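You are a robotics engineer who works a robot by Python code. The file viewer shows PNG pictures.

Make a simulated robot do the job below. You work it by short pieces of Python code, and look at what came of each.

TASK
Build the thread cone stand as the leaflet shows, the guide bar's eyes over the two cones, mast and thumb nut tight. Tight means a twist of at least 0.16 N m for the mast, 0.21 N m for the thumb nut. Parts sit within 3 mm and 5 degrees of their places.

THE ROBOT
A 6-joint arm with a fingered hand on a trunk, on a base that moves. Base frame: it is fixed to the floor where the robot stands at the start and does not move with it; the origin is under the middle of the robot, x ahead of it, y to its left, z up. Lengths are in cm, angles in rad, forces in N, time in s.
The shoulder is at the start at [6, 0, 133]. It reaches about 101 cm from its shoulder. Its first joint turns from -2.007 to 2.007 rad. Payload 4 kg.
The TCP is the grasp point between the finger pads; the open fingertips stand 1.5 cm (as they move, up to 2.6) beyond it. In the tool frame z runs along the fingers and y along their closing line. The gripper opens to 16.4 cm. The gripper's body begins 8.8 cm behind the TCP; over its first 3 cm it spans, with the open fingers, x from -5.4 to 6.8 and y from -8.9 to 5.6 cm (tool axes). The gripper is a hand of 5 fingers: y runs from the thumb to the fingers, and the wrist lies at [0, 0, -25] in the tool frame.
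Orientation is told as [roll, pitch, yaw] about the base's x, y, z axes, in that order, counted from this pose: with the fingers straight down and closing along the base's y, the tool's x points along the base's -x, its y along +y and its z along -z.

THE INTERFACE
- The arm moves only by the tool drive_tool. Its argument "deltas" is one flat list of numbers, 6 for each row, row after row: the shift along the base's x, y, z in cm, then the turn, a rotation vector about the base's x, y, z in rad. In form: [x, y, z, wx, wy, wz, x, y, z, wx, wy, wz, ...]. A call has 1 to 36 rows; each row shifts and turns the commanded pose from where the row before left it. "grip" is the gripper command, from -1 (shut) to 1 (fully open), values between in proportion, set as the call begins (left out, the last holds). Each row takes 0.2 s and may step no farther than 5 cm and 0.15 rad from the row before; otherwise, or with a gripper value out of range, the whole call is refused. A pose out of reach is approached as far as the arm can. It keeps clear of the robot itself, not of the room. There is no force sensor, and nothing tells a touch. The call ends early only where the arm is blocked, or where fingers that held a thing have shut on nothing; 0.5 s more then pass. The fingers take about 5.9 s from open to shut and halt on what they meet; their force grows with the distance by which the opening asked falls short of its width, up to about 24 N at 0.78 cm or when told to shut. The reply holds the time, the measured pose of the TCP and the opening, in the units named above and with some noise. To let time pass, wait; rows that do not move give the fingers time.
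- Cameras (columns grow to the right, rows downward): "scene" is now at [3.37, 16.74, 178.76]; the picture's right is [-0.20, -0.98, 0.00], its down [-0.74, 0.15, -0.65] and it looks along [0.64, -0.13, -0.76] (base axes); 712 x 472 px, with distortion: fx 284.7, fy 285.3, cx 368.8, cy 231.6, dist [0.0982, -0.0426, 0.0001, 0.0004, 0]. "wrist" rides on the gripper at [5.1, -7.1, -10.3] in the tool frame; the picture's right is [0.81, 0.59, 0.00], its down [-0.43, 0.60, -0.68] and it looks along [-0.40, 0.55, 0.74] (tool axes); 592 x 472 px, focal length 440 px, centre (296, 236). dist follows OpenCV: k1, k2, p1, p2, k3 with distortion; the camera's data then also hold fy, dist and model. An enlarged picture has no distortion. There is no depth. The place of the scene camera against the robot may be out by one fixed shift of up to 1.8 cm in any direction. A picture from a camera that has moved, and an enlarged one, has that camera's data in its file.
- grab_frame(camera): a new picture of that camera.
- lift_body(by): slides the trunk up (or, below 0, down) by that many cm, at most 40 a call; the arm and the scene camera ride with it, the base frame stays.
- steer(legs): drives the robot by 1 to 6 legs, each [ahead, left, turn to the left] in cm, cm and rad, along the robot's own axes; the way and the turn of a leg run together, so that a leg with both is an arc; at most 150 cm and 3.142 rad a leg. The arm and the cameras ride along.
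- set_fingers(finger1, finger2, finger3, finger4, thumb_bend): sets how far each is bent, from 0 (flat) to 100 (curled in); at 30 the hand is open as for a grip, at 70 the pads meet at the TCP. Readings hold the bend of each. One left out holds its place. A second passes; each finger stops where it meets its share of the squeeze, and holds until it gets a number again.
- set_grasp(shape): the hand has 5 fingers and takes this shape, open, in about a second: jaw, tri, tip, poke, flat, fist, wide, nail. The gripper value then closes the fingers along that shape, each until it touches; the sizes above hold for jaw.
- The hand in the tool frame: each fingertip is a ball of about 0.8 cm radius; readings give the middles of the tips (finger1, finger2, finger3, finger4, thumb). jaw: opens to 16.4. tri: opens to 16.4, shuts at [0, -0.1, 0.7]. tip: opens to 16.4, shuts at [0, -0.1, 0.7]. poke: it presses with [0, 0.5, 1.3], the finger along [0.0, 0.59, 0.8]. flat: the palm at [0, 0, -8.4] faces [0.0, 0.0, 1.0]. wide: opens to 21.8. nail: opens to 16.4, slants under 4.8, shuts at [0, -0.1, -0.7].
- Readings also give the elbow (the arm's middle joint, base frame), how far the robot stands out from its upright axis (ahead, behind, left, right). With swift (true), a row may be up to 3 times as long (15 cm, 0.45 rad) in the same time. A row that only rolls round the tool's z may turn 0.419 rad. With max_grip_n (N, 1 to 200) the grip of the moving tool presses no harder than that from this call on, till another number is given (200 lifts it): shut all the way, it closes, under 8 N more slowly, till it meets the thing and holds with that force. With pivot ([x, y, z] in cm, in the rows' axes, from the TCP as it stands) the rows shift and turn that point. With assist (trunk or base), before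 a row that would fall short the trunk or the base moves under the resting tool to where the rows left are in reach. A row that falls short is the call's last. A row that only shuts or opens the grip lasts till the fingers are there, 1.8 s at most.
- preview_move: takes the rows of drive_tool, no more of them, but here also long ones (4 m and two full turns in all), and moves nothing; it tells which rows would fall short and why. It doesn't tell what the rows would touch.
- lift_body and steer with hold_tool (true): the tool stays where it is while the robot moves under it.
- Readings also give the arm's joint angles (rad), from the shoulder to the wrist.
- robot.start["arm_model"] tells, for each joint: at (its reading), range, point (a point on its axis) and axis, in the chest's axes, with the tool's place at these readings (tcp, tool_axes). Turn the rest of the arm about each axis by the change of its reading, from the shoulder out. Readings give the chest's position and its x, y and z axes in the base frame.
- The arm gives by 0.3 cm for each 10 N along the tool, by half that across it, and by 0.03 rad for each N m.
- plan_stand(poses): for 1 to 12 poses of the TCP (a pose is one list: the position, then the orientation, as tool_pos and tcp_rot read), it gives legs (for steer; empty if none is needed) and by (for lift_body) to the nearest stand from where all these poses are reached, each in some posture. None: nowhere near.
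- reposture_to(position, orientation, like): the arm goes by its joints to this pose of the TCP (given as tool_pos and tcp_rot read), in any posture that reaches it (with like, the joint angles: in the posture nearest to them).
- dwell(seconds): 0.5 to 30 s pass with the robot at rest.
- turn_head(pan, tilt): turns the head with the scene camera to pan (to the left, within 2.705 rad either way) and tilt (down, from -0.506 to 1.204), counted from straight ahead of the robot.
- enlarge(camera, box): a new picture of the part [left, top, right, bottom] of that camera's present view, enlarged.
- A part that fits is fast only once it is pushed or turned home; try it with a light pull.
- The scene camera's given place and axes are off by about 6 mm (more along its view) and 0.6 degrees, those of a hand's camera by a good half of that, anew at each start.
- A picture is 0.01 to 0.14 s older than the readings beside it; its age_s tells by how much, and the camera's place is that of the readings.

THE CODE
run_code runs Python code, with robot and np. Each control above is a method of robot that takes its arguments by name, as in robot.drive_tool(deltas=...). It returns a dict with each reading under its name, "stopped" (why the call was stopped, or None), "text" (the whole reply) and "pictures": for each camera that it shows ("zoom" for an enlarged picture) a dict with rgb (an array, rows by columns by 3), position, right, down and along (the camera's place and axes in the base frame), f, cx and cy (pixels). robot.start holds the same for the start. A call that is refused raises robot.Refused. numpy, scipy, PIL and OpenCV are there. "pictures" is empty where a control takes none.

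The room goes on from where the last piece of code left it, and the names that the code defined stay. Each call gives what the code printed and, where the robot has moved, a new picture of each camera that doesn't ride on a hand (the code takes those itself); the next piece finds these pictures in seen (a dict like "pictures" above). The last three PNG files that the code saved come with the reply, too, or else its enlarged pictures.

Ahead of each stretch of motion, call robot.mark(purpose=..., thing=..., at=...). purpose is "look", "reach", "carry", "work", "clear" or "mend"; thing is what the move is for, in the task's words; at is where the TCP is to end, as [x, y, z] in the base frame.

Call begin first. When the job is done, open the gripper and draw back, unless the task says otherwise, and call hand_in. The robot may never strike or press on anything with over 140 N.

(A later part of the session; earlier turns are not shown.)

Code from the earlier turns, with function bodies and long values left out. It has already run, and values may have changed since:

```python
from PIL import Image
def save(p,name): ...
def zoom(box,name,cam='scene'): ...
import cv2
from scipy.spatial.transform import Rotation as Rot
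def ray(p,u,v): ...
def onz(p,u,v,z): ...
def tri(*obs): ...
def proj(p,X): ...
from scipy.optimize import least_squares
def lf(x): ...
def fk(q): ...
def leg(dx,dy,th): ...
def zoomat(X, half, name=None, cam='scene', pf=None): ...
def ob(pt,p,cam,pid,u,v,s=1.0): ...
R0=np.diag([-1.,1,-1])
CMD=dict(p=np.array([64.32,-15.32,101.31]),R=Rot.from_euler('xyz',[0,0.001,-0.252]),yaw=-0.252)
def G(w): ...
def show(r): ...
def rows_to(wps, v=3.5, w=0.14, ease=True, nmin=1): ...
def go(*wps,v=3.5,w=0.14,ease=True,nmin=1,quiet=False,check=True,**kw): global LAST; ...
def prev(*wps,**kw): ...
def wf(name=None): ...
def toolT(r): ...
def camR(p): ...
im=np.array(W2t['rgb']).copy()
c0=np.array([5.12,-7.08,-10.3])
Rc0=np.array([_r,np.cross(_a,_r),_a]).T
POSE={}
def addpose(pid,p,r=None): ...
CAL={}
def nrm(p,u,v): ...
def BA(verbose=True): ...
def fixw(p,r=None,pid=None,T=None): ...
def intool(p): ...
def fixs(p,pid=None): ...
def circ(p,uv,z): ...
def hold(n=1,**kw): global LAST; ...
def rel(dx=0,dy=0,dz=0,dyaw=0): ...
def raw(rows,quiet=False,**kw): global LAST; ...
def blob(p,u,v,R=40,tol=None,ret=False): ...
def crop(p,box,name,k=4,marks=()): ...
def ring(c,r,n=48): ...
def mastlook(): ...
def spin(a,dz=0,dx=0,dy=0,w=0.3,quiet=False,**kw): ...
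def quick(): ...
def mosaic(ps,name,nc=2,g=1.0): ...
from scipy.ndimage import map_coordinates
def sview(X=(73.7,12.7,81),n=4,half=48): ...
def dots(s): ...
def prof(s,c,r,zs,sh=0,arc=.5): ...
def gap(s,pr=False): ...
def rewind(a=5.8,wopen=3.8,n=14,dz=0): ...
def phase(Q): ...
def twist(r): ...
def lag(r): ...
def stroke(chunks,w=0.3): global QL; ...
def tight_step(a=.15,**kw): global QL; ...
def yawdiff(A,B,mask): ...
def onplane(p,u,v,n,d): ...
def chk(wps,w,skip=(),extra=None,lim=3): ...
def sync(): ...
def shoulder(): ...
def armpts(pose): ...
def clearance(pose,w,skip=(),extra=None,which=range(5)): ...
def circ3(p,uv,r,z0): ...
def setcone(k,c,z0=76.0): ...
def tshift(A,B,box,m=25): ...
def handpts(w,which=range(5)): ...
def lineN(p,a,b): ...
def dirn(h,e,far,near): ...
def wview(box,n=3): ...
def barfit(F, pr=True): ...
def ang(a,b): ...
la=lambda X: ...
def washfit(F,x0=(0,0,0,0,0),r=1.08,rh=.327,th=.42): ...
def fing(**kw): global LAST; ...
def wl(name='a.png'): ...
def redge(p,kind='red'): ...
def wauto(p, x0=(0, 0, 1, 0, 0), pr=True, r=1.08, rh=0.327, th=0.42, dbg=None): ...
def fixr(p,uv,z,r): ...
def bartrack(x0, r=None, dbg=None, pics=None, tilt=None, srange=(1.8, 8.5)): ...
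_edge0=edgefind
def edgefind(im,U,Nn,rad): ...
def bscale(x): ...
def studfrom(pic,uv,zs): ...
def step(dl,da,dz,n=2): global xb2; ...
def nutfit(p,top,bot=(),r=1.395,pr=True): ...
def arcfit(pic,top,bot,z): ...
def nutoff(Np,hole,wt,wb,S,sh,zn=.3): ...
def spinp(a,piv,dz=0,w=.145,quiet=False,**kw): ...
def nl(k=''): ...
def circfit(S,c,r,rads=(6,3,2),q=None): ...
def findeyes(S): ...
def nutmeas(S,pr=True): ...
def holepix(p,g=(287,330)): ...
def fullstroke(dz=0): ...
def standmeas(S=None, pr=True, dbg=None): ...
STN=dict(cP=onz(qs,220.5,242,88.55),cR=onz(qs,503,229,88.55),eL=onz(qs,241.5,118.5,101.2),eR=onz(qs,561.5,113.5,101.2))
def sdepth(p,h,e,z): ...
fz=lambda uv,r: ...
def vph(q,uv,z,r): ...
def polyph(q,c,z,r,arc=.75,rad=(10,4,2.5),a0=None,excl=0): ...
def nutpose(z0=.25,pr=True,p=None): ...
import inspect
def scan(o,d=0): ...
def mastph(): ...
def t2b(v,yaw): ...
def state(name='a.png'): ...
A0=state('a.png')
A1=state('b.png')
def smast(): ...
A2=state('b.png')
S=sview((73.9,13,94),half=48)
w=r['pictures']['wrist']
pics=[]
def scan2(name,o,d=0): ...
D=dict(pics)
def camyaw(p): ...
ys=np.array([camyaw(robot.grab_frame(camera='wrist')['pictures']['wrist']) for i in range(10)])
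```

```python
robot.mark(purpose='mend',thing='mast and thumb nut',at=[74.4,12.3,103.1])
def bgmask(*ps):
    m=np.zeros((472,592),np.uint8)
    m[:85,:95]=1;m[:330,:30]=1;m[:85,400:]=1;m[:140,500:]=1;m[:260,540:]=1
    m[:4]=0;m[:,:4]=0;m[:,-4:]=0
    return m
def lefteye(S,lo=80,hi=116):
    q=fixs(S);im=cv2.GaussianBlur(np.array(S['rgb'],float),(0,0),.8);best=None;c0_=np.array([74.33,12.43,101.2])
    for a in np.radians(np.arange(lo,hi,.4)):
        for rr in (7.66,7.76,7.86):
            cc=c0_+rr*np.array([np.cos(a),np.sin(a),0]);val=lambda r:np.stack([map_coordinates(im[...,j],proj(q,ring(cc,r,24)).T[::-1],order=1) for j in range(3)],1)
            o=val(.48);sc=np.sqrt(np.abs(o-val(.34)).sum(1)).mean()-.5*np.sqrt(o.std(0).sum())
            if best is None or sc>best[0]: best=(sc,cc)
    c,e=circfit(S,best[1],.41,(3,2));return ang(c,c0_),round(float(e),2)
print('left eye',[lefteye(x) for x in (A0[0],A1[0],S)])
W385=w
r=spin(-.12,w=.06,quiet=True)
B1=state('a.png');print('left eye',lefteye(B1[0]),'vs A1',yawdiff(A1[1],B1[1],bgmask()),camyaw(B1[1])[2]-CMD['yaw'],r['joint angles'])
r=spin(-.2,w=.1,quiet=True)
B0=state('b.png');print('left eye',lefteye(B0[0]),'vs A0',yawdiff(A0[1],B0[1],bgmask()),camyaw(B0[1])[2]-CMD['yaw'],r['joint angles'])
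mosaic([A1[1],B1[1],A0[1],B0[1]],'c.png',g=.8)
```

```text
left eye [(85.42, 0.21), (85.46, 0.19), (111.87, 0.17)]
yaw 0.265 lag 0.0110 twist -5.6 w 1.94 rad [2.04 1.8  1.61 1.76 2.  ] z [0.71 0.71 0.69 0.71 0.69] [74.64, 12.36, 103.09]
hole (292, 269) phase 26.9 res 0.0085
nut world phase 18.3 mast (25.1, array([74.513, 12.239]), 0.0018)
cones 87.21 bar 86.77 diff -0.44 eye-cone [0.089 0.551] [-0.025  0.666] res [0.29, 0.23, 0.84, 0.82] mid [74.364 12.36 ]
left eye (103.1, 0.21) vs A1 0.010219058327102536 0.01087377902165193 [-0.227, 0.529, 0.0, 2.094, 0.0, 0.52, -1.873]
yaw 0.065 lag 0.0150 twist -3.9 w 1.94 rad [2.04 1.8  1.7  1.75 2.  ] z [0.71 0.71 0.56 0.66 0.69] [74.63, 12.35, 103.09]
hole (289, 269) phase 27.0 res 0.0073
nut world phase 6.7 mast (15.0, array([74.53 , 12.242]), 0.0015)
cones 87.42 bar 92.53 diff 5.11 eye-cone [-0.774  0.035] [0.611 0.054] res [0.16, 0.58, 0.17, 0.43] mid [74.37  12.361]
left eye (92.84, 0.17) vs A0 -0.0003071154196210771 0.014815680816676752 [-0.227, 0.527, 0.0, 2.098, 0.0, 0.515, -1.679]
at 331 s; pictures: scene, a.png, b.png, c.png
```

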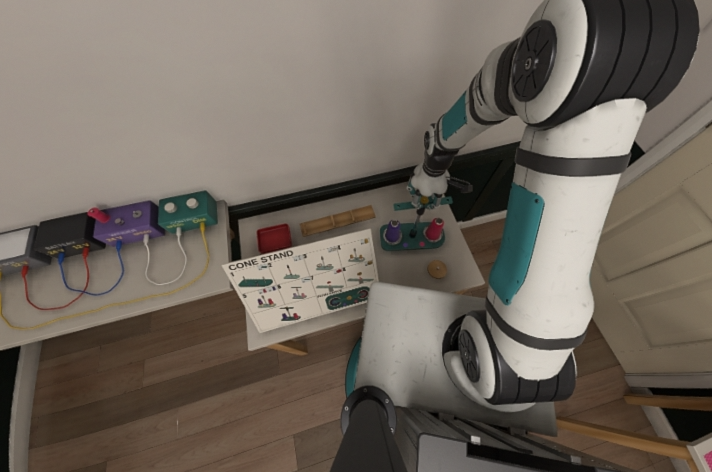

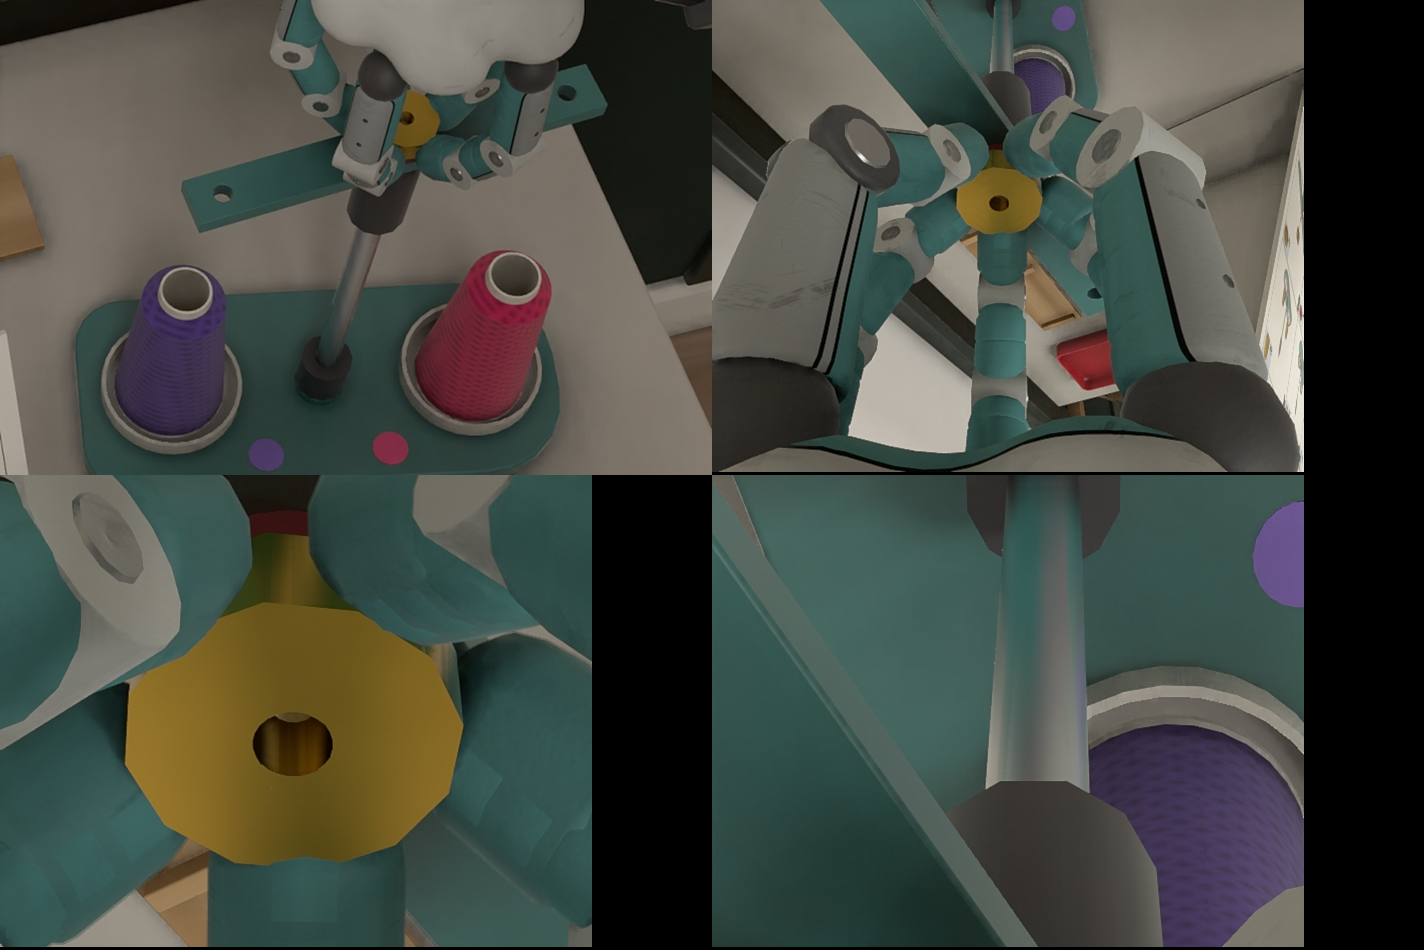

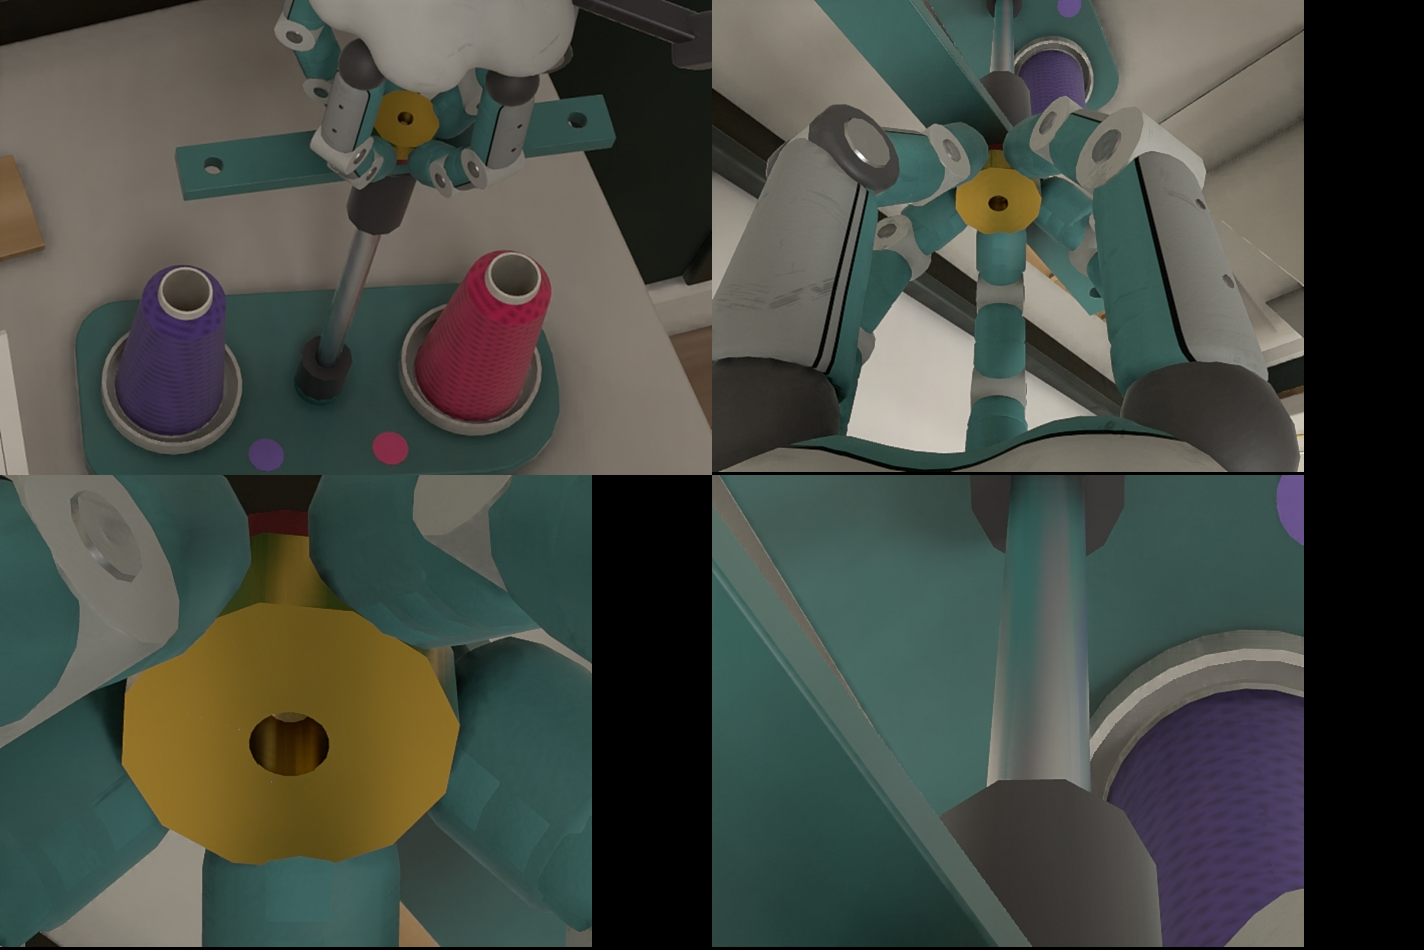

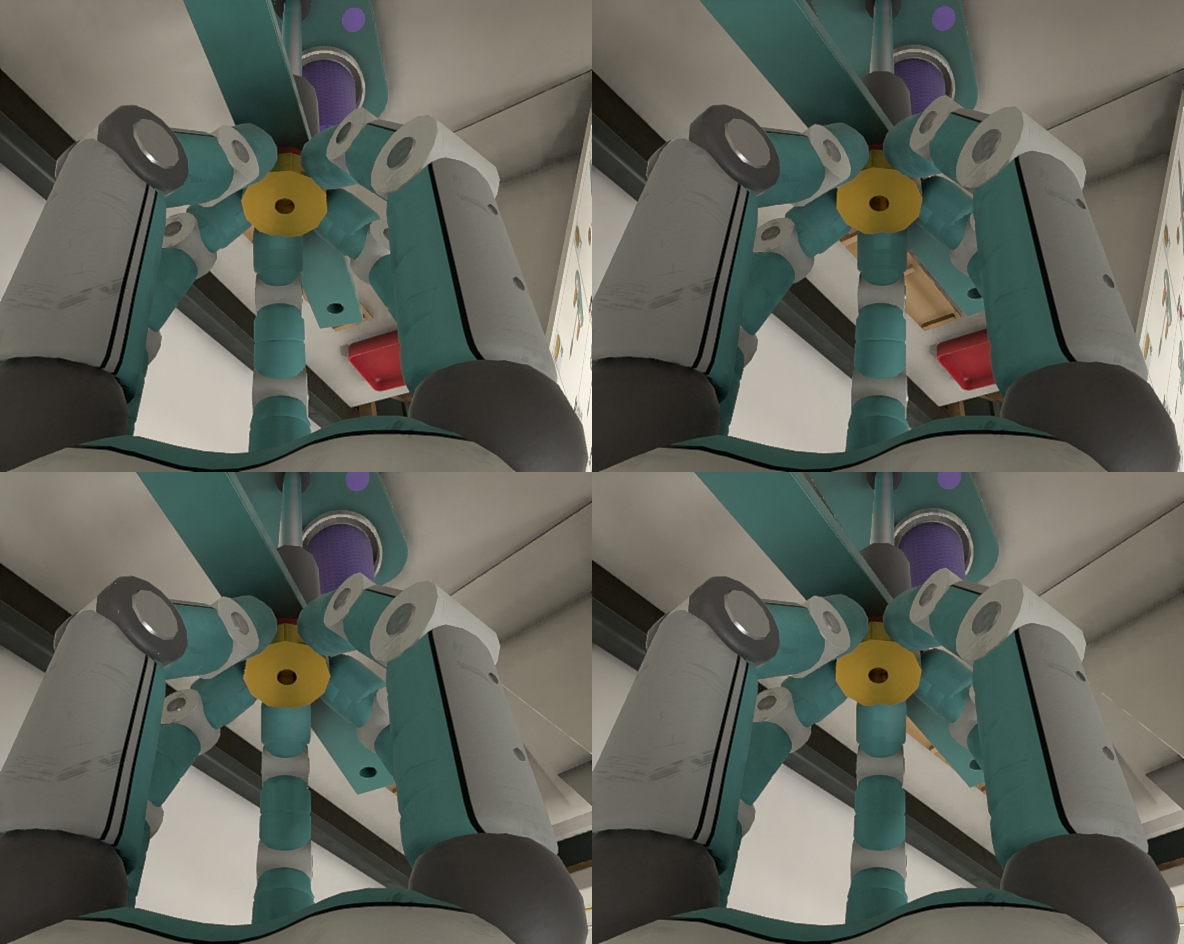

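```python
def wavg(n=3):
    ps=[robot.grab_frame(camera='wrist')['pictures']['wrist'] for i in range(n)];p=dict(ps[-1]);p['rgb']=np.mean([np.array(q['rgb'],float) for q in ps],0);return p
W065=wavg(4)
print(yawdiff(A0[1],W065,bgmask()),camyaw(W065)[2]-CMD['yaw'])
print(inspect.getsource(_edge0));print({k:np.round(v_,2) for k,v_ in CAL['X'].items()})
im=(255*(np.array(W065['rgb'])/255)**.7).astype('uint8');Image.fromarray(im).resize((1480,1180),Image.BICUBIC).save('a.png')
```

```text
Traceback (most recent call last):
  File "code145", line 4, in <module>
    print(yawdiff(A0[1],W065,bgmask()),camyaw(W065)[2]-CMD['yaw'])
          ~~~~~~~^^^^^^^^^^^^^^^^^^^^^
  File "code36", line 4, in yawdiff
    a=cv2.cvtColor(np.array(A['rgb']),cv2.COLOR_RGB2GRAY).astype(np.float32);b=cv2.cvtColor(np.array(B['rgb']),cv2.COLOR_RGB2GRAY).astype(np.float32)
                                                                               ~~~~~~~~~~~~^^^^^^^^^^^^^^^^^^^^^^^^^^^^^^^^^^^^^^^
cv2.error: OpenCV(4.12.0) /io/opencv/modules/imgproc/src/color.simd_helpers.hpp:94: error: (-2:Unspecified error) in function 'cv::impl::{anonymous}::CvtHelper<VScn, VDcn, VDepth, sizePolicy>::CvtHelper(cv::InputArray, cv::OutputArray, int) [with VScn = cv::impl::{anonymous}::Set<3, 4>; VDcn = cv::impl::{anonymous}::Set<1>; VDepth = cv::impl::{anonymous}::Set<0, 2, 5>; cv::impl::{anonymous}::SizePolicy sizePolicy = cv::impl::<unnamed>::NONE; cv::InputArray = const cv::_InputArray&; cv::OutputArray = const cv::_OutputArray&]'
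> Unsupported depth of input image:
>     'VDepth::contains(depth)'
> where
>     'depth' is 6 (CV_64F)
at 331 s; pictures: none, as the robot has not moved
```

```python
def wavg(n=3):
    ps=[robot.grab_frame(camera='wrist')['pictures']['wrist'] for i in range(n)];p=dict(ps[-1]);p['rgb']=np.mean([np.array(q['rgb'],float) for q in ps],0).astype(np.float32);return p
W065=wavg(4)
print(yawdiff(A0[1],W065,bgmask()),camyaw(W065)[2]-CMD['yaw'])
print({k:np.round(v_,2) for k,v_ in CAL['X'].items()})
im=(255*(np.array(W065['rgb'])/255)**.7).astype('uint8');Image.fromarray(im).resize((1480,1180),Image.BICUBIC).save('a.png')
```

```text
-0.00034865165615691955 0.014815680816676752
{'barC': array([84.79, 35.55, 78.11]), 'coneR': array([89.16,  2.06, 86.93]), 'dF': array([88.41, 13.41, 76.25]), 'dN': array([58.09, 17.25, 76.28]), 'eyeR': array([86.3 , 27.92, 78.17]), 'f1': array([73.76, 12.68, 80.65]), 'k1': array([61.62,  5.99, 99.21]), 'm1': array([ 73.71,  12.69, 102.81]), 'm2': array([ 73.68,  12.65, 102.52]), 'mast': array([ 60.47,   5.44, 101.25]), 'nut': array([82.45, 49.52, 77.9 ]), 'pur': array([69.71, 15.63, 77.42]), 'red': array([70.07,  9.27, 77.4 ]), 'spL': array([73.33, 20.42, 84.8 ]), 'spR': array([74.2 ,  4.9 , 84.83]), 'stud': array([73.77, 12.68, 79.32]), 'wash': array([81.63, 53.72, 77.72]), 'y1': array([74.47, 30.48, 80.75]), 'y2': array([74.59, 50.09, 80.7 ])}
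at 331 s; pictures: a.png
```

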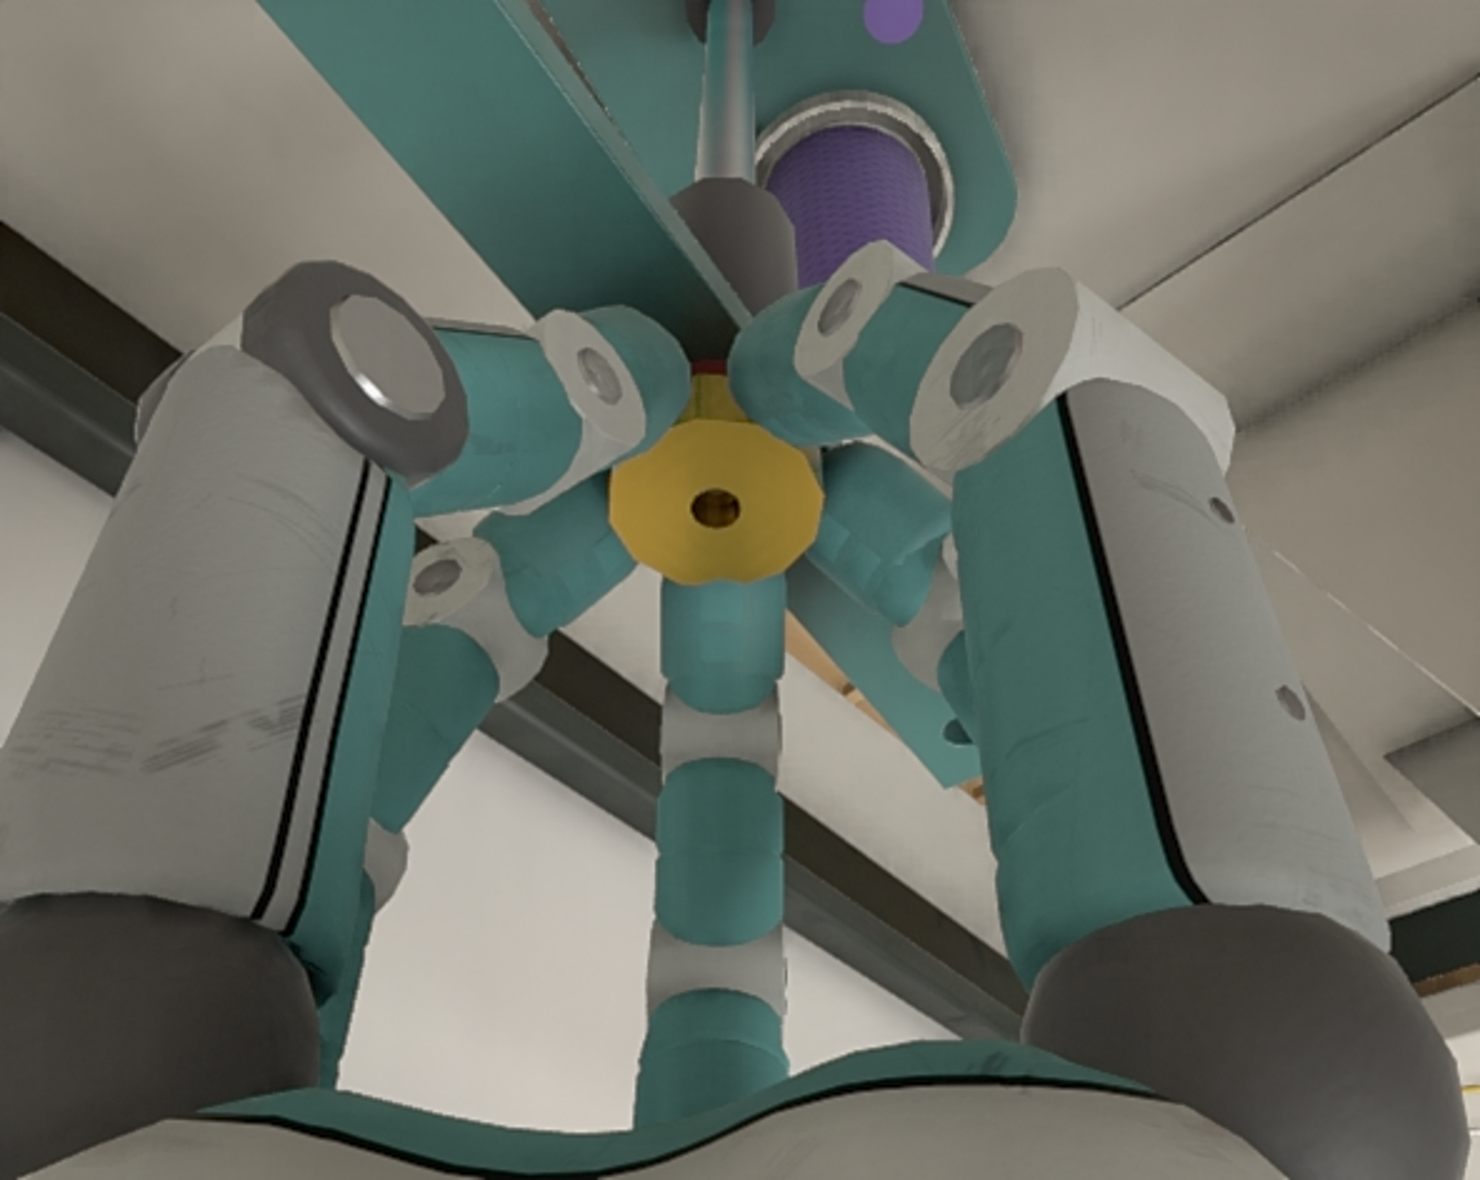

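```python
VIS=np.zeros((472,592),np.uint8)
for poly in ([(2,2),(90,2),(90,120),(48,160),(48,185),(2,280)],[(224,250),(258,236),(254,440),(140,430),(168,335),(196,290)],[(319,250),(390,320),(400,400),(319,420)]):
    cv2.fillPoly(VIS,[np.array(poly,np.int32)],1)
def Tcmd(yaw): return (np.array([74.45,12.32,103.15]),Rot.from_euler('z',yaw).as_matrix()@np.linalg.inv(R0))
q0=fixw(W065,T=Tcmd(.065))
LN=[(onz(q0,0,88,75.8),onz(q0,396,376,75.8)),(onz(q0,0,170,12),onz(q0,365,414,12))]
def lineyaw(p,yaw,pr=True):
    q=fixw(p,T=Tcmd(yaw));im=cv2.GaussianBlur(np.array(p['rgb'],float),(0,0),.8);out=[]
    dirs=lambda E:np.array([q['along']+q['right']*(u-q['cx'])/q['f']+q['down']*(v-q['cy'])/q['f'] for u,v in E])
    # the mast as a plumb line: nut's hole and the mast just over its foot
    g=im.mean(2)
    ys=np.arange(22,44,2.);El,_=_edge0(im,np.c_[np.full(len(ys),281.),ys],np.tile([1.,0],(len(ys),1)),4);Er,_=_edge0(im,np.c_[np.full(len(ys),302.),ys],np.tile([1.,0],(len(ys),1)),4)
    for a,b in LN:
        U=proj(q,a+np.outer(np.linspace(-.1,1.3,700),b-a));ok=(U[:,0]>3)&(U[:,0]<588)&(U[:,1]>3)&(U[:,1]<468);U=U[ok]
        t=U[-1]-U[0];L=np.linalg.norm(t);t/=L;n=np.array([-t[1],t[0]]);s=np.arange(0,L,1.5);U=U[0]+np.outer(s,t);k=VIS[U[:,1].astype(int),U[:,0].astype(int)]>0;U=U[k];s=s[k]
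        for rad in(7,2.5,2.5):
            E,w_=_edge0(im,U,np.tile(n,(len(U),1)),rad);d=(E-U)@n;f=least_squares(lambda x:x[0]+x[1]*s/L-d,[np.median(d),0],loss='cauchy',f_scale=1 if rad>3 else .25);U=U+np.outer(f.x[0]+f.x[1]*s/L,n)
        D=dirs([U[0],U[-1]]);N=np.cross(D[0],D[1]);N/=np.linalg.norm(N);d=np.cross(N,[0,0,1.]);d*=np.sign(d[1])
        out.append((np.pi/2-np.arctan2(d[1],d[0]),N[2],np.median(np.abs(f.fun))))
    out=np.array(out)
    if pr: print('yaw %.3f give %.4f %.4f  slope %.4f %.4f res %.2f %.2f mastx %.2f %.2f'%(yaw,*(out[:,0]-Y0),*out[:,1],*out[:,2],np.median(El[:,0]),np.median(Er[:,0])))
    return out[:,0]
Y0=np.zeros(2);Y0=lineyaw(W065,.065)
for n,p_,y in(('A0',A0[1],.065),('A1',A1[1],.265),('A2',A2[1],.385),('W385',W385,.385),('B1',B1[1],.265),('B0',B0[1],.065)):
    print(n,end=' ');lineyaw(p_,y)
```

```text
yaw 0.065 give -0.1506 -0.1520  slope 0.6335 0.7243 res 0.03 0.03 mastx 280.27 298.85
A0 yaw 0.065 give -0.0079 -0.0069  slope 0.6366 0.7269 res 0.02 0.03 mastx 283.81 301.32
A1 yaw 0.265 give -0.0109 0.0028  slope 0.6180 0.7167 res 0.04 0.12 mastx 279.43 300.48
A2 yaw 0.385 give -0.0120 0.0201  slope 0.6066 0.7066 res 0.04 0.03 mastx 281.58 302.16
W385 yaw 0.385 give -0.0120 0.0199  slope 0.6066 0.7067 res 0.05 0.04 mastx 281.56 302.20
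B1 yaw 0.265 give -0.0061 0.0237  slope 0.6197 0.7102 res 0.04 0.34 mastx 280.12 300.06
B0 yaw 0.065 give 0.0000 0.0000  slope 0.6335 0.7243 res 0.03 0.03 mastx 280.26 298.86
at 331 s; pictures: none, as the robot has not moved
```

```python
ims=[]
for p_,y in((W065,.065),(B1[1],.265),(W385,.385),(A0[1],.065)):
    q=fixw(p_,T=Tcmd(y));im=(255*(np.array(p_['rgb'])/255)**.7).astype('uint8').copy()
    for a,b in LN:
        for u,v_ in proj(q,a+np.outer(np.linspace(-.1,1.3,90),b-a)):
            if 0<=u<592 and 0<=v_<472: cv2.circle(im,(int(u),int(v_)),1,(255,0,0) if VIS[int(v_),int(u)] else (0,0,255),-1)
    ims.append({'rgb':im})
mosaic(ims,'a.png');print(Tcmd(.065)[1],fixw(W065)['T'],{k:v_ for k,v_ in W065.items() if k!='rgb'})
```

```text
[[-0.998 -0.065  0.   ]
 [-0.065  0.998  0.   ]
 [ 0.     0.    -1.   ]] (array([ 74.58 ,  12.367, 103.135]), array([[-0.997, -0.08 ,  0.001],
       [-0.08 ,  0.997,  0.   ],
       [-0.001,  0.   , -1.   ]])) {'position': array([ 70.03,   4.9 , 113.43]), 'right': array([-0.853,  0.521, -0.001]), 'down': array([0.383, 0.628, 0.678]), 'along': array([ 0.354,  0.578, -0.736]), 'f': 439.9, 'cx': 296.0, 'cy': 236.0, 'age_s': 0.04}
at 331 s; pictures: a.png
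```

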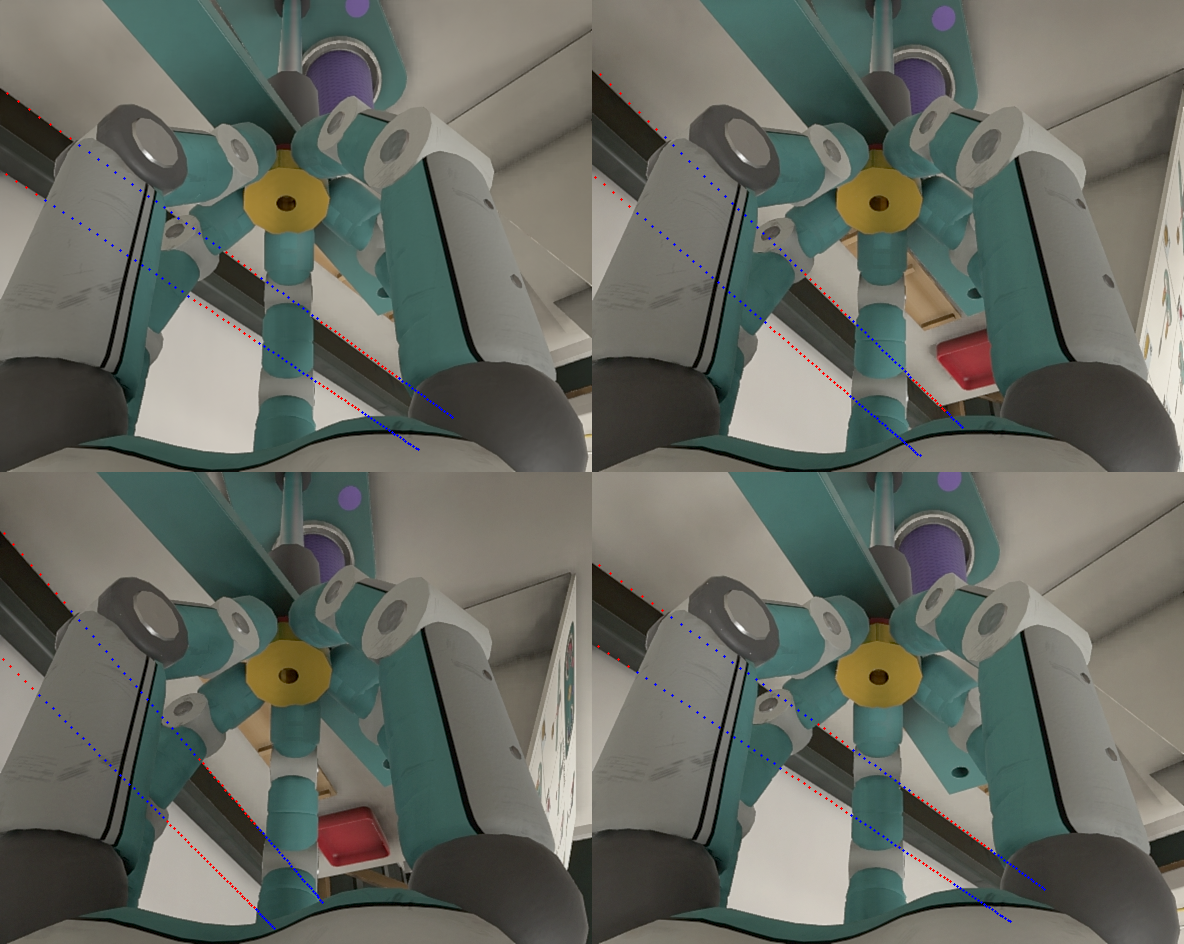

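```python
def polyline(pts,st=3):
    pts=np.array(pts,float);o=[];n=[]
    for a,b in zip(pts[:-1],pts[1:]):
        L=np.linalg.norm(b-a);t=(b-a)/L
        for s in np.arange(0,L,st): o.append(a+s*t);n.append([-t[1],t[0]])
    return np.array(o),np.array(n)
imr=cv2.GaussianBlur(np.array(W065['rgb'],float),(0,0),.8)
def fitline(U,N,im,rads=(4,2,2)):
    t=U[-1]-U[0];L=np.linalg.norm(t);s=(U-U[0])@t/L**2;n=N[0]
    for rad in rads:
        E,_=_edge0(im,U,np.tile(n,(len(U),1)),rad);d=(E-U)@n;f=least_squares(lambda x:x[0]+x[1]*s-d,[np.median(d),0],loss='cauchy',f_scale=1 if rad>3 else .25);U=U+np.outer(f.x[0]+f.x[1]*s,n)
    return U
VIS2=VIS.copy()
for poly in ([(315,2),(589,2),(589,300),(535,290),(497,150),(430,102),(385,105),(385,40),(315,33)],): cv2.fillPoly(VIS2,[np.array(poly,np.int32)],1)
def vis(U):
    ok=(U[:,0]>3)&(U[:,0]<588)&(U[:,1]>3)&(U[:,1]<468);k=np.zeros(len(U),bool);k[ok]=VIS2[U[ok,1].astype(int),U[ok,0].astype(int)]>0;return k
REFL=[]
for a,b in(((0,88),(396,376)),((0,170),(365,414))):
    U,N=polyline([a,b],1.5);k=vis(U);U=fitline(U[k],N[k],imr);REFL.append((U[0],U[-1]))
Ub,Nb=polyline([(381,4),(402,56),(406,70),(406.5,81),(403,93),(397,101)],2);Ub,_=_edge0(imr,Ub,Nb,3)
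def nutc(p):
    q=intool(p);c=onz(q,286.5,203,.25);cc,e=circfit(p,c,.33,(3,2,2),q=q);return proj(q,cc)
NUT0=onz(q0,*nutc(W065),102.95)
def handfit(p,yaw,zr=60,pr=True):
    im=cv2.GaussianBlur(np.array(p['rgb'],float),(0,0),.8);t0,Rc_=Tcmd(yaw);x=np.zeros(6);hc=nutc(p)
    cam=lambda x:fixw(p,T=(t0+x[:3],Rot.from_rotvec(x[3:]/100).as_matrix()@Rc_))
    X=[];Tn=[];g=[]
    for i,((a,b),z) in enumerate(zip(REFL,(75.8,zr))):
        a=onz(q0,*a,z);b=onz(q0,*b,z);s=np.r_[np.linspace(-.15,.4,170),np.linspace(.4,1.0,70)];X.append(a+np.outer(s,b-a));Tn.append(np.tile((b-a)/np.linalg.norm(b-a),(len(s),1)));g+=[i]*len(s)
    Xb=np.array([onz(q0,*u,77.4) for u in Ub]);Tb=np.array([onz(q0,*(u+[n[1],-n[0]]),77.4) for u,n in zip(Ub,Nb)])-Xb;X.append(Xb);Tn.append(Tb/np.linalg.norm(Tb,axis=1)[:,None]);g+=[2]*len(Xb)
    X=np.vstack(X);Tn=np.vstack(Tn);g=np.array(g)
    for rad in(9,3,2):
        q=cam(x);U=proj(q,X);k=vis(U);U=U[k];t=proj(q,X[k]+.05*Tn[k])-U;t/=np.linalg.norm(t,axis=1)[:,None];N=np.c_[-t[:,1],t[:,0]];E,_=_edge0(im,U,N,rad)
        def f(x):
            q=cam(x);return np.r_[((proj(q,X[k])-E)*N).sum(1),np.tile(proj(q,NUT0)-hc,12),x[:3]/.1*.1,x[3:5]/.5*.1]
        s=least_squares(f,x,loss='cauchy',f_scale=3 if rad>5 else .4);x=s.x
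    r_=s.fun[:k.sum()]
    if pr: print('yaw %.3f shift'%yaw,x[:3],'tilt',x[3:5],'give(0.01rad) %.2f'%x[5],'res',[round(float(np.median(np.abs(r_[g[k]==i]))),2) for i in range(3) if (g[k]==i).any()],'cost %.1f'%s.cost)
    return x,s.cost
for zr in(40,50,60,65,70,75,80,85): print(zr,end=' ');handfit(W385,.385,zr)
```

```text
40 yaw 0.385 shift [ 0.739  2.754 -3.208] tilt [ 5.95  -1.871] give(0.01rad) 3.19 res [0.04, 0.14, 0.34] cost 3.8
50 yaw 0.385 shift [ 0.862  3.092 -3.637] tilt [ 5.368 -2.354] give(0.01rad) 2.68 res [0.06, 0.21, 0.51] cost 5.6
60 yaw 0.385 shift [ 0.592  2.978 -3.087] tilt [11.494 -1.007] give(0.01rad) 7.57 res [0.06, 0.47, 0.08] cost 7.5
65 yaw 0.385 shift [ 0.448  2.881 -2.773] tilt [15.196 -0.19 ] give(0.01rad) 10.49 res [0.09, 0.3, 0.8] cost 6.2
70 yaw 0.385 shift [ 0.434  3.184 -2.948] tilt [16.998 -0.149] give(0.01rad) 11.95 res [0.07, 0.43, 0.71] cost 5.8
75 yaw 0.385 shift [-0.424 -7.405  7.861] tilt [10.358  9.967] give(0.01rad) 7.05 res [0.04, 0.04] cost 2.1
80 yaw 0.385 shift [-0.143 -1.497  1.533] tilt [10.563  3.613] give(0.01rad) 7.05 res [0.08, 0.08, 1.6] cost 4.0
85 yaw 0.385 shift [ 0.115  0.341 -0.404] tilt [10.249  1.562] give(0.01rad) 6.70 res [0.06, 0.05, 1.04] cost 3.6
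at 331 s; pictures: none, as the robot has not moved
```

```python
im3=cv2.GaussianBlur(np.array(W385['rgb'],float),(0,0),.8)
U,N=polyline([(0,157),(250,436)],1.5);k=vis(U);U=fitline(U[k],N[k],im3,(8,2,2));print(U[0],U[-1])
q3=fixw(W385,T=Tcmd(.385))
for z in(0,40,70,80,85,90,95):
    a=onz(q0,*REFL[1][0],z);b=onz(q0,*REFL[1][1],z);t=(b-a)/np.linalg.norm(b-a);n=np.cross(t,[0,0,1])
    print(z,[round(float((onz(q3,*u,z)-a)@n),2) for u in(U[0],U[-1])])
```

```text
[  1.176 161.988] [257.609 427.677]
0 [-6.5, -3.71]
40 [-3.38, -1.58]
70 [-1.05, 0.03]
80 [-0.27, 0.56]
85 [0.12, 0.83]
90 [0.51, 1.1]
95 [0.9, 1.36]
at 331 s; pictures: none, as the robot has not moved
```

```python
def handfit(p,yaw,zr=77,pr=True):
    im=cv2.GaussianBlur(np.array(p['rgb'],float),(0,0),.8);t0,Rc_=Tcmd(yaw);x=np.zeros(6);hc=nutc(p)
    cam=lambda x:fixw(p,T=(t0+x[:3],Rot.from_rotvec(x[3:]/100).as_matrix()@Rc_))
    X=[];Tn=[];g=[]
    for i,((a,b),z) in enumerate(zip(REFL,(75.8,zr))):
        a=onz(q0,*a,z);b=onz(q0,*b,z);s=np.r_[np.linspace(-.15,.4,170),np.linspace(.4,1.0,70)];X.append(a+np.outer(s,b-a));Tn.append(np.tile((b-a)/np.linalg.norm(b-a),(len(s),1)));g+=[i]*len(s)
    Xb=np.array([onz(q0,*u,77.4) for u in Ub]);Tb=np.array([onz(q0,*(u+[n[1],-n[0]]),77.4) for u,n in zip(Ub,Nb)])-Xb;X.append(Xb);Tn.append(Tb/np.linalg.norm(Tb,axis=1)[:,None]);g+=[2]*len(Xb)
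    X=np.vstack(X);Tn=np.vstack(Tn);g=np.array(g)
    for rad in(8,3,2,2):
        q=cam(x);U=proj(q,X);k=vis(U);U=U[k];t=proj(q,X[k]+.05*Tn[k])-U;t/=np.linalg.norm(t,axis=1)[:,None];N=np.c_[-t[:,1],t[:,0]];E,_=_edge0(im,U,N,rad);c=3 if rad>5 else .4
        def f(x):
            q=cam(x);e=((proj(q,X[k])-E)*N).sum(1);e=np.sign(e)*c*np.sqrt(np.log1p((e/c)**2));return np.r_[e,(proj(q,NUT0)-hc)*3,x[:3]/.1*.4,x[3:5]/.5*.4]
        s=least_squares(f,x);x=s.x
    r_=s.fun[:k.sum()]
    if pr: print('yaw %.3f shift'%yaw,x[:3],'tilt',x[3:5],'give(0.01rad) %.2f'%x[5],'res',[round(float(np.median(np.abs(r_[g[k]==i]))),2) for i in range(3) if (g[k]==i).any()],'cost %.1f'%s.cost,hc)
    return x,s.cost
for zr in(60,65,70,74,77,80,84): print(zr,end=' ');handfit(W385,.385,zr)
for zr in(60,65,70,74,77,80,84): print(zr,end=' ');handfit(B1[1],.265,zr)
for n,p_,y in(('A0',A0[1],.065),('A1',A1[1],.265),('A2',A2[1],.385),('W385',W385,.385),('B1',B1[1],.265),('B0',B0[1],.065)):
    print(n,end=' ');handfit(p_,y)
```

```text
60 yaw 0.385 shift [ 0.053 -0.013 -0.021] tilt [1.172 0.426] give(0.01rad) -2.22 res [0.41, 0.37, 0.24] cost 13.0 [288.011 203.436]
65 yaw 0.385 shift [ 0.07   0.045 -0.097] tilt [1.501 0.434] give(0.01rad) -1.56 res [0.43, 0.38, 0.18] cost 14.3 [288.011 203.436]
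70 yaw 0.385 shift [ 0.054 -0.009 -0.026] tilt [1.156 0.442] give(0.01rad) -1.55 res [0.42, 0.26, 0.22] cost 11.8 [288.011 203.436]
74 yaw 0.385 shift [ 0.076  0.065 -0.121] tilt [1.363 0.457] give(0.01rad) -0.77 res [0.22, 0.16, 0.14] cost 8.6 [288.011 203.436]
77 yaw 0.385 shift [ 0.012 -0.156  0.165] tilt [1.075 0.544] give(0.01rad) -3.06 res [0.45, 0.25, 0.15] cost 13.6 [288.011 203.436]
80 yaw 0.385 shift [-0.021 -0.262  0.31 ] tilt [0.262 0.504] give(0.01rad) -3.33 res [0.41, 0.07, 0.12] cost 8.3 [288.011 203.436]
84 yaw 0.385 shift [ 0.085  0.089 -0.152] tilt [1.693 0.54 ] give(0.01rad) -1.75 res [0.44, 0.09, 0.23] cost 10.0 [288.011 203.436]
60 yaw 0.265 shift [-0.02 -0.1   0.12] tilt [1.545 0.55 ] give(0.01rad) -2.70 res [0.5, 0.38, 0.36] cost 15.3 [286.75  203.129]
65 yaw 0.265 shift [-0.028 -0.117  0.144] tilt [1.286 0.546] give(0.01rad) -2.77 res [0.48, 0.36, 0.39] cost 14.9 [286.75  203.129]
70 yaw 0.265 shift [-0.004 -0.063  0.07 ] tilt [1.654 0.599] give(0.01rad) -2.14 res [0.47, 0.31, 0.32] cost 13.7 [286.75  203.129]
74 yaw 0.265 shift [-0.005 -0.066  0.074] tilt [1.637 0.592] give(0.01rad) -1.88 res [0.43, 0.28, 0.32] cost 12.4 [286.75  203.129]
77 yaw 0.265 shift [-0.026 -0.116  0.144] tilt [1.209 0.579] give(0.01rad) -2.06 res [0.4, 0.15, 0.38] cost 9.8 [286.75  203.129]
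80 yaw 0.265 shift [-0.019 -0.1    0.123] tilt [1.078 0.581] give(0.01rad) -1.92 res [0.39, 0.08, 0.3] cost 6.6 [286.75  203.129]
84 yaw 0.265 shift [ 0.045  0.051 -0.082] tilt [1.538 0.647] give(0.01rad) -1.32 res [0.4, 0.08, 0.32] cost 7.9 [286.75  203.129]
A0 yaw 0.065 shift [-0.034 -0.082  0.022] tilt [-0.464  0.306] give(0.01rad) -1.14 res [0.03, 0.31, 0.22] cost 9.1 [286.366 204.891]
A1 yaw 0.265 shift [-0.168 -0.228  0.195] tilt [ 0.629 -0.133] give(0.01rad) -2.95 res [0.46, 0.12, 0.39] cost 11.3 [284.274 205.931]
A2 yaw 0.385 shift [ 0.023 -0.122  0.119] tilt [1.281 0.539] give(0.01rad) -2.86 res [0.42, 0.28, 0.13] cost 13.4 [288.011 203.438]
W385 yaw 0.385 shift [ 0.012 -0.156  0.165] tilt [1.075 0.544] give(0.01rad) -3.06 res [0.45, 0.25, 0.15] cost 13.6 [288.011 203.436]
B1 yaw 0.265 shift [-0.026 -0.116  0.144] tilt [1.209 0.579] give(0.01rad) -2.06 res [0.4, 0.15, 0.38] cost 9.8 [286.75  203.129]
B0 yaw 0.065 shift [-0.023 -0.033  0.051] tilt [-0.067  0.022] give(0.01rad) -0.06 res [0.03, 0.25, 0.15] cost 7.9 [285.839 203.147]
at 331 s; pictures: none, as the robot has not moved
```

```python
print(REFL)
for a,b in REFL:
    U,N=polyline([a,b],6);k=vis(U);E,w_=_edge0(imr,U[k],N[k],5);print(np.c_[U[k][:,0],((E-U[k])*N[k]).sum(1)].round(1).T)
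for p_,y in((B1[1],.265),(W385,.385)):
    im=cv2.GaussianBlur(np.array(p_['rgb'],float),(0,0),.8);q=fixw(p_,T=Tcmd(y));print('yaw',y)
    for (a,b),z in zip(REFL,(75.8,77)):
        a,b=proj(q,onz(q0,*a,z)),proj(q,onz(q0,*b,z));a=a+(a-b)*.1
        U,N=polyline([a,b],6);k=vis(U);E,w_=_edge0(im,U[k],N[k],9);print(np.c_[U[k][:,0],((E-U[k])*N[k]).sum(1)].round(1).T)
print(CAL['Rc'],CAL['c'],Rc0,c0)
```

```text
[(array([ 3.894, 90.297]), array([394.342, 377.169])), (array([  3.975, 172.15 ]), array([362.265, 408.114]))]
[[  3.9   8.7  13.6  18.4  23.2  28.1  32.9  37.7  42.6  47.4  52.2  57.1
   61.9  66.8 226.3 231.1 236.  240.8 245.7 250.5 255.3 323.  327.9 332.7
  337.5 342.4 347.2 352.  356.9 361.7 366.5 371.4 376.2 381.  385.9 390.7]
 [  0.1  -0.1  -0.   -0.   -0.1  -0.    0.1  -0.   -0.    0.   -0.1  -0.1
    0.    0.    0.   -0.   -0.   -0.   -0.    0.   -0.    0.    0.1   0.
    0.   -0.    0.    0.1   0.1   0.1  -0.1  -0.    0.    0.   -0.    0. ]]
[[  4.    9.   14.   19.   24.   29.   34.   39.1 194.4 199.4 204.4 209.4
  214.4 219.4 224.5 229.5 234.5 239.5 244.5 249.5 254.5 319.7 324.7 329.7
  334.7 339.7 344.7 349.7 354.7 359.8]
 [  0.3   0.3   0.3   0.    0.   -0.2  -0.2  -0.3  -3.   -3.2  -3.3  -3.4
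   -3.5  -3.6  -3.6  -3.7  -3.8  -3.8  -3.9  -3.9  -4.   -4.4  -4.5  -4.5
   -4.5  -4.5  -4.5  -4.6  -4.5  -4.5]]
yaw 0.265
[[  5.9  10.2  14.5  18.8  23.1  27.3  31.6  35.9  40.2  44.4  48.7  53.
   57.3  61.5  65.8  70.1 211.2 215.5 219.8 224.  228.3 232.6 236.9 241.1
  245.4 249.7 254.  322.4]
 [  2.6   2.6   2.6   2.5   2.4   2.5   2.3   2.3   2.2   2.3   2.    2.
    2.    2.1   2.    2.1   8.3   0.6   0.5   0.5   0.5   0.5   0.4   0.3
    0.3   0.3   0.3  -0.4]]
[[  6.   10.5  15.1  19.6  24.2  28.7  33.3  37.8 183.3 187.8 192.4 196.9
  201.4 206.  210.5 215.1 219.6 224.2 228.7 233.3 237.8 242.4 246.9 251.4
  256. ]
 [  0.2   0.   -0.2  -0.3  -0.4  -0.5  -0.6  -0.8  -4.6  -4.6  -4.8  -4.9
   -5.   -5.1  -5.2  -5.4  -5.5  -5.5  -5.7  -5.8  -5.8  -6.1  -6.2  -6.3
   -5.6]]
yaw 0.385
[[  3.9   7.8  11.7  15.6  19.5  23.4  27.3  31.2  35.1  39.   42.9  46.8
   50.7  54.6  58.5  62.4  66.3  70.2 198.9 202.8 206.7 210.6 214.5 218.4
  222.3 226.2 230.1 234.  237.9 241.8 245.7 249.6 253.5]
 [  1.7   1.7   1.6   1.3   1.5   1.3   1.3   1.1   1.2   1.1   0.8   1.
    0.8   0.9   0.7   0.7   0.7   0.5  -4.6  -1.4  -1.4  -1.5  -1.5  -1.6
   -1.6  -1.8  -1.8  -1.9  -1.9  -2.   -2.   -2.1  -2.2]]
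[[  6.4  10.6  14.9  19.1  23.3  27.5  31.8  36.  171.4 175.6 179.8 184.1
  188.3 192.5 196.8 201.  205.2 209.4 213.7 217.9 222.1 226.4 230.6 234.8
  239.1]
 [ -2.9  -3.1  -3.2  -3.3  -3.4  -3.5  -3.7  -3.8  -7.7  -7.8  -8.   -8.
   -8.1  -8.2  -8.1  -8.3  -8.3  -8.4  -8.3  -8.4  -8.5  -8.5  -8.5  -8.5
   -8.6]]
[[ 0.811 -0.431 -0.397]
 [ 0.585  0.599  0.547]
 [ 0.002 -0.675  0.737]] [  5.465  -6.988 -10.997] [[ 0.809 -0.433 -0.398]
 [ 0.588  0.595  0.548]
 [ 0.    -0.677  0.736]] [  5.12  -7.08 -10.3 ]
at 331 s; pictures: none, as the robot has not moved
```

```python
U,N=polyline([(0,170),(365,404.5)],1.5);k=vis(U);U=fitline(U[k],N[k],imr);REFL[1]=(U[0],U[-1])
for zr in(70,74,77,80,84,88): print(zr,end=' ');handfit(W385,.385,zr)
for zr in(70,74,77,80,84,88): print(zr,end=' ');handfit(B1[1],.265,zr)
for n,p_,y in(('A0',A0[1],.065),('A1',A1[1],.265),('A2',A2[1],.385),('W385',W385,.385),('B1',B1[1],.265),('B0',B0[1],.065)):
    print(n,end=' ');handfit(p_,y,80)
```

```text
70 yaw 0.385 shift [ 0.066  0.025 -0.069] tilt [1.46  0.559] give(0.01rad) -0.96 res [0.27, 0.39, 0.17] cost 13.3 [288.011 203.436]
74 yaw 0.385 shift [ 0.079  0.082 -0.141] tilt [1.974 0.511] give(0.01rad) -0.03 res [0.22, 0.4, 0.29] cost 13.4 [288.011 203.436]
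77 yaw 0.385 shift [ 0.046 -0.046  0.021] tilt [1.899 0.65 ] give(0.01rad) 0.27 res [0.14, 0.27, 0.72] cost 9.2 [288.011 203.436]
80 yaw 0.385 shift [ 0.022 -0.128  0.134] tilt [0.141 0.472] give(0.01rad) -1.01 res [0.1, 0.06, 0.18] cost 2.0 [288.011 203.436]
84 yaw 0.385 shift [ 0.18   0.394 -0.569] tilt [-1.205 -0.331] give(0.01rad) -2.19 res [0.06, 0.11, 0.59] cost 7.7 [288.011 203.436]
88 yaw 0.385 shift [ 0.203  0.435 -0.65 ] tilt [-3.169 -0.728] give(0.01rad) -3.52 res [0.15, 0.49, 0.05] cost 19.9 [288.011 203.436]
70 yaw 0.265 shift [ 0.029  0.018 -0.038] tilt [0.736 0.562] give(0.01rad) -0.69 res [0.23, 0.38, 0.16] cost 11.4 [286.75  203.129]
74 yaw 0.265 shift [ 0.019 -0.008 -0.002] tilt [0.5   0.568] give(0.01rad) -0.65 res [0.21, 0.29, 0.14] cost 10.0 [286.75  203.129]
77 yaw 0.265 shift [ 0.008 -0.035  0.036] tilt [0.251 0.576] give(0.01rad) -0.62 res [0.2, 0.24, 0.22] cost 7.4 [286.75  203.129]
80 yaw 0.265 shift [-0.007 -0.07   0.087] tilt [-0.066  0.586] give(0.01rad) -0.62 res [0.14, 0.14, 0.14] cost 2.0 [286.75  203.129]
84 yaw 0.265 shift [ 0.073  0.126 -0.183] tilt [0.42  0.533] give(0.01rad) 0.02 res [0.26, 0.15, 0.33] cost 5.8 [286.75  203.129]
88 yaw 0.265 shift [ 0.089  0.171 -0.244] tilt [0.571 0.536] give(0.01rad) 0.79 res [0.3, 0.3, 0.19] cost 12.0 [286.75  203.129]
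A0 yaw 0.065 shift [-0.034 -0.081  0.021] tilt [-0.471  0.305] give(0.01rad) -1.13 res [0.04, 0.04, 0.22] cost 2.8 [286.366 204.891]
A1 yaw 0.265 shift [-0.119 -0.126  0.058] tilt [-0.412 -0.117] give(0.01rad) -1.44 res [0.11, 0.11, 0.15] cost 2.5 [284.274 205.931]
A2 yaw 0.385 shift [ 0.02  -0.134  0.142] tilt [0.14  0.481] give(0.01rad) -1.01 res [0.1, 0.06, 0.16] cost 2.0 [288.011 203.438]
W385 yaw 0.385 shift [ 0.022 -0.128  0.134] tilt [0.141 0.472] give(0.01rad) -1.01 res [0.1, 0.06, 0.18] cost 2.0 [288.011 203.436]
B1 yaw 0.265 shift [-0.007 -0.07   0.087] tilt [-0.066  0.586] give(0.01rad) -0.62 res [0.14, 0.14, 0.14] cost 2.0 [286.75  203.129]
B0 yaw 0.065 shift [-0.02  -0.028  0.044] tilt [-0.066  0.025] give(0.01rad) -0.05 res [0.04, 0.03, 0.15] cost 2.1 [285.839 203.147]
at 331 s; pictures: none, as the robot has not moved
```

```python
print('dots before',dots(B0[0]))
r=spin(-.06,w=.03,quiet=True)
STN['eL']=np.array([74.35,20.2,101.2]);STN['eR']=np.array([74.3,4.67,101.2])
C1=state('a.png');print('left eye',lefteye(C1[0]),'dots',dots(C1[0]),r['joint angles']);WC1=wavg();handfit(WC1,CMD['yaw'],80.5)
```

```text
dots before (array([0.6  , 0.018, 0.   ]), np.float64(-5.438609644963388))
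yaw 0.005 lag 0.0130 twist 0.3 w 1.94 rad [1.99 1.85 1.61 1.8  2.  ] z [0.77 0.78 0.64 0.83 0.69] [74.61, 12.33, 103.09]
hole (287, 271) phase 29.4 res 0.0081
nut world phase 0.9 mast (9.7, array([74.428, 12.207]), 0.0014)
cones 87.28 bar 86.97 diff -0.31 eye-cone [-0.052  0.054] [-0.133  0.082] res [0.57, 0.6, 0.18, 0.33] mid [74.382 12.364]
left eye (87.27, 0.18) dots (array([0.595, 0.03 , 0.   ]), np.float64(-5.442000711088378)) [-0.227, 0.527, 0.0, 2.098, -0.002, 0.517, -1.616]
yaw 0.005 shift [-0.062 -0.055  0.081] tilt [-0.189  0.23 ] give(0.01rad) -0.33 res [0.08, 0.06, 0.23] cost 3.4 [285.302 203.608]
at 332 s; pictures: scene, a.png
```

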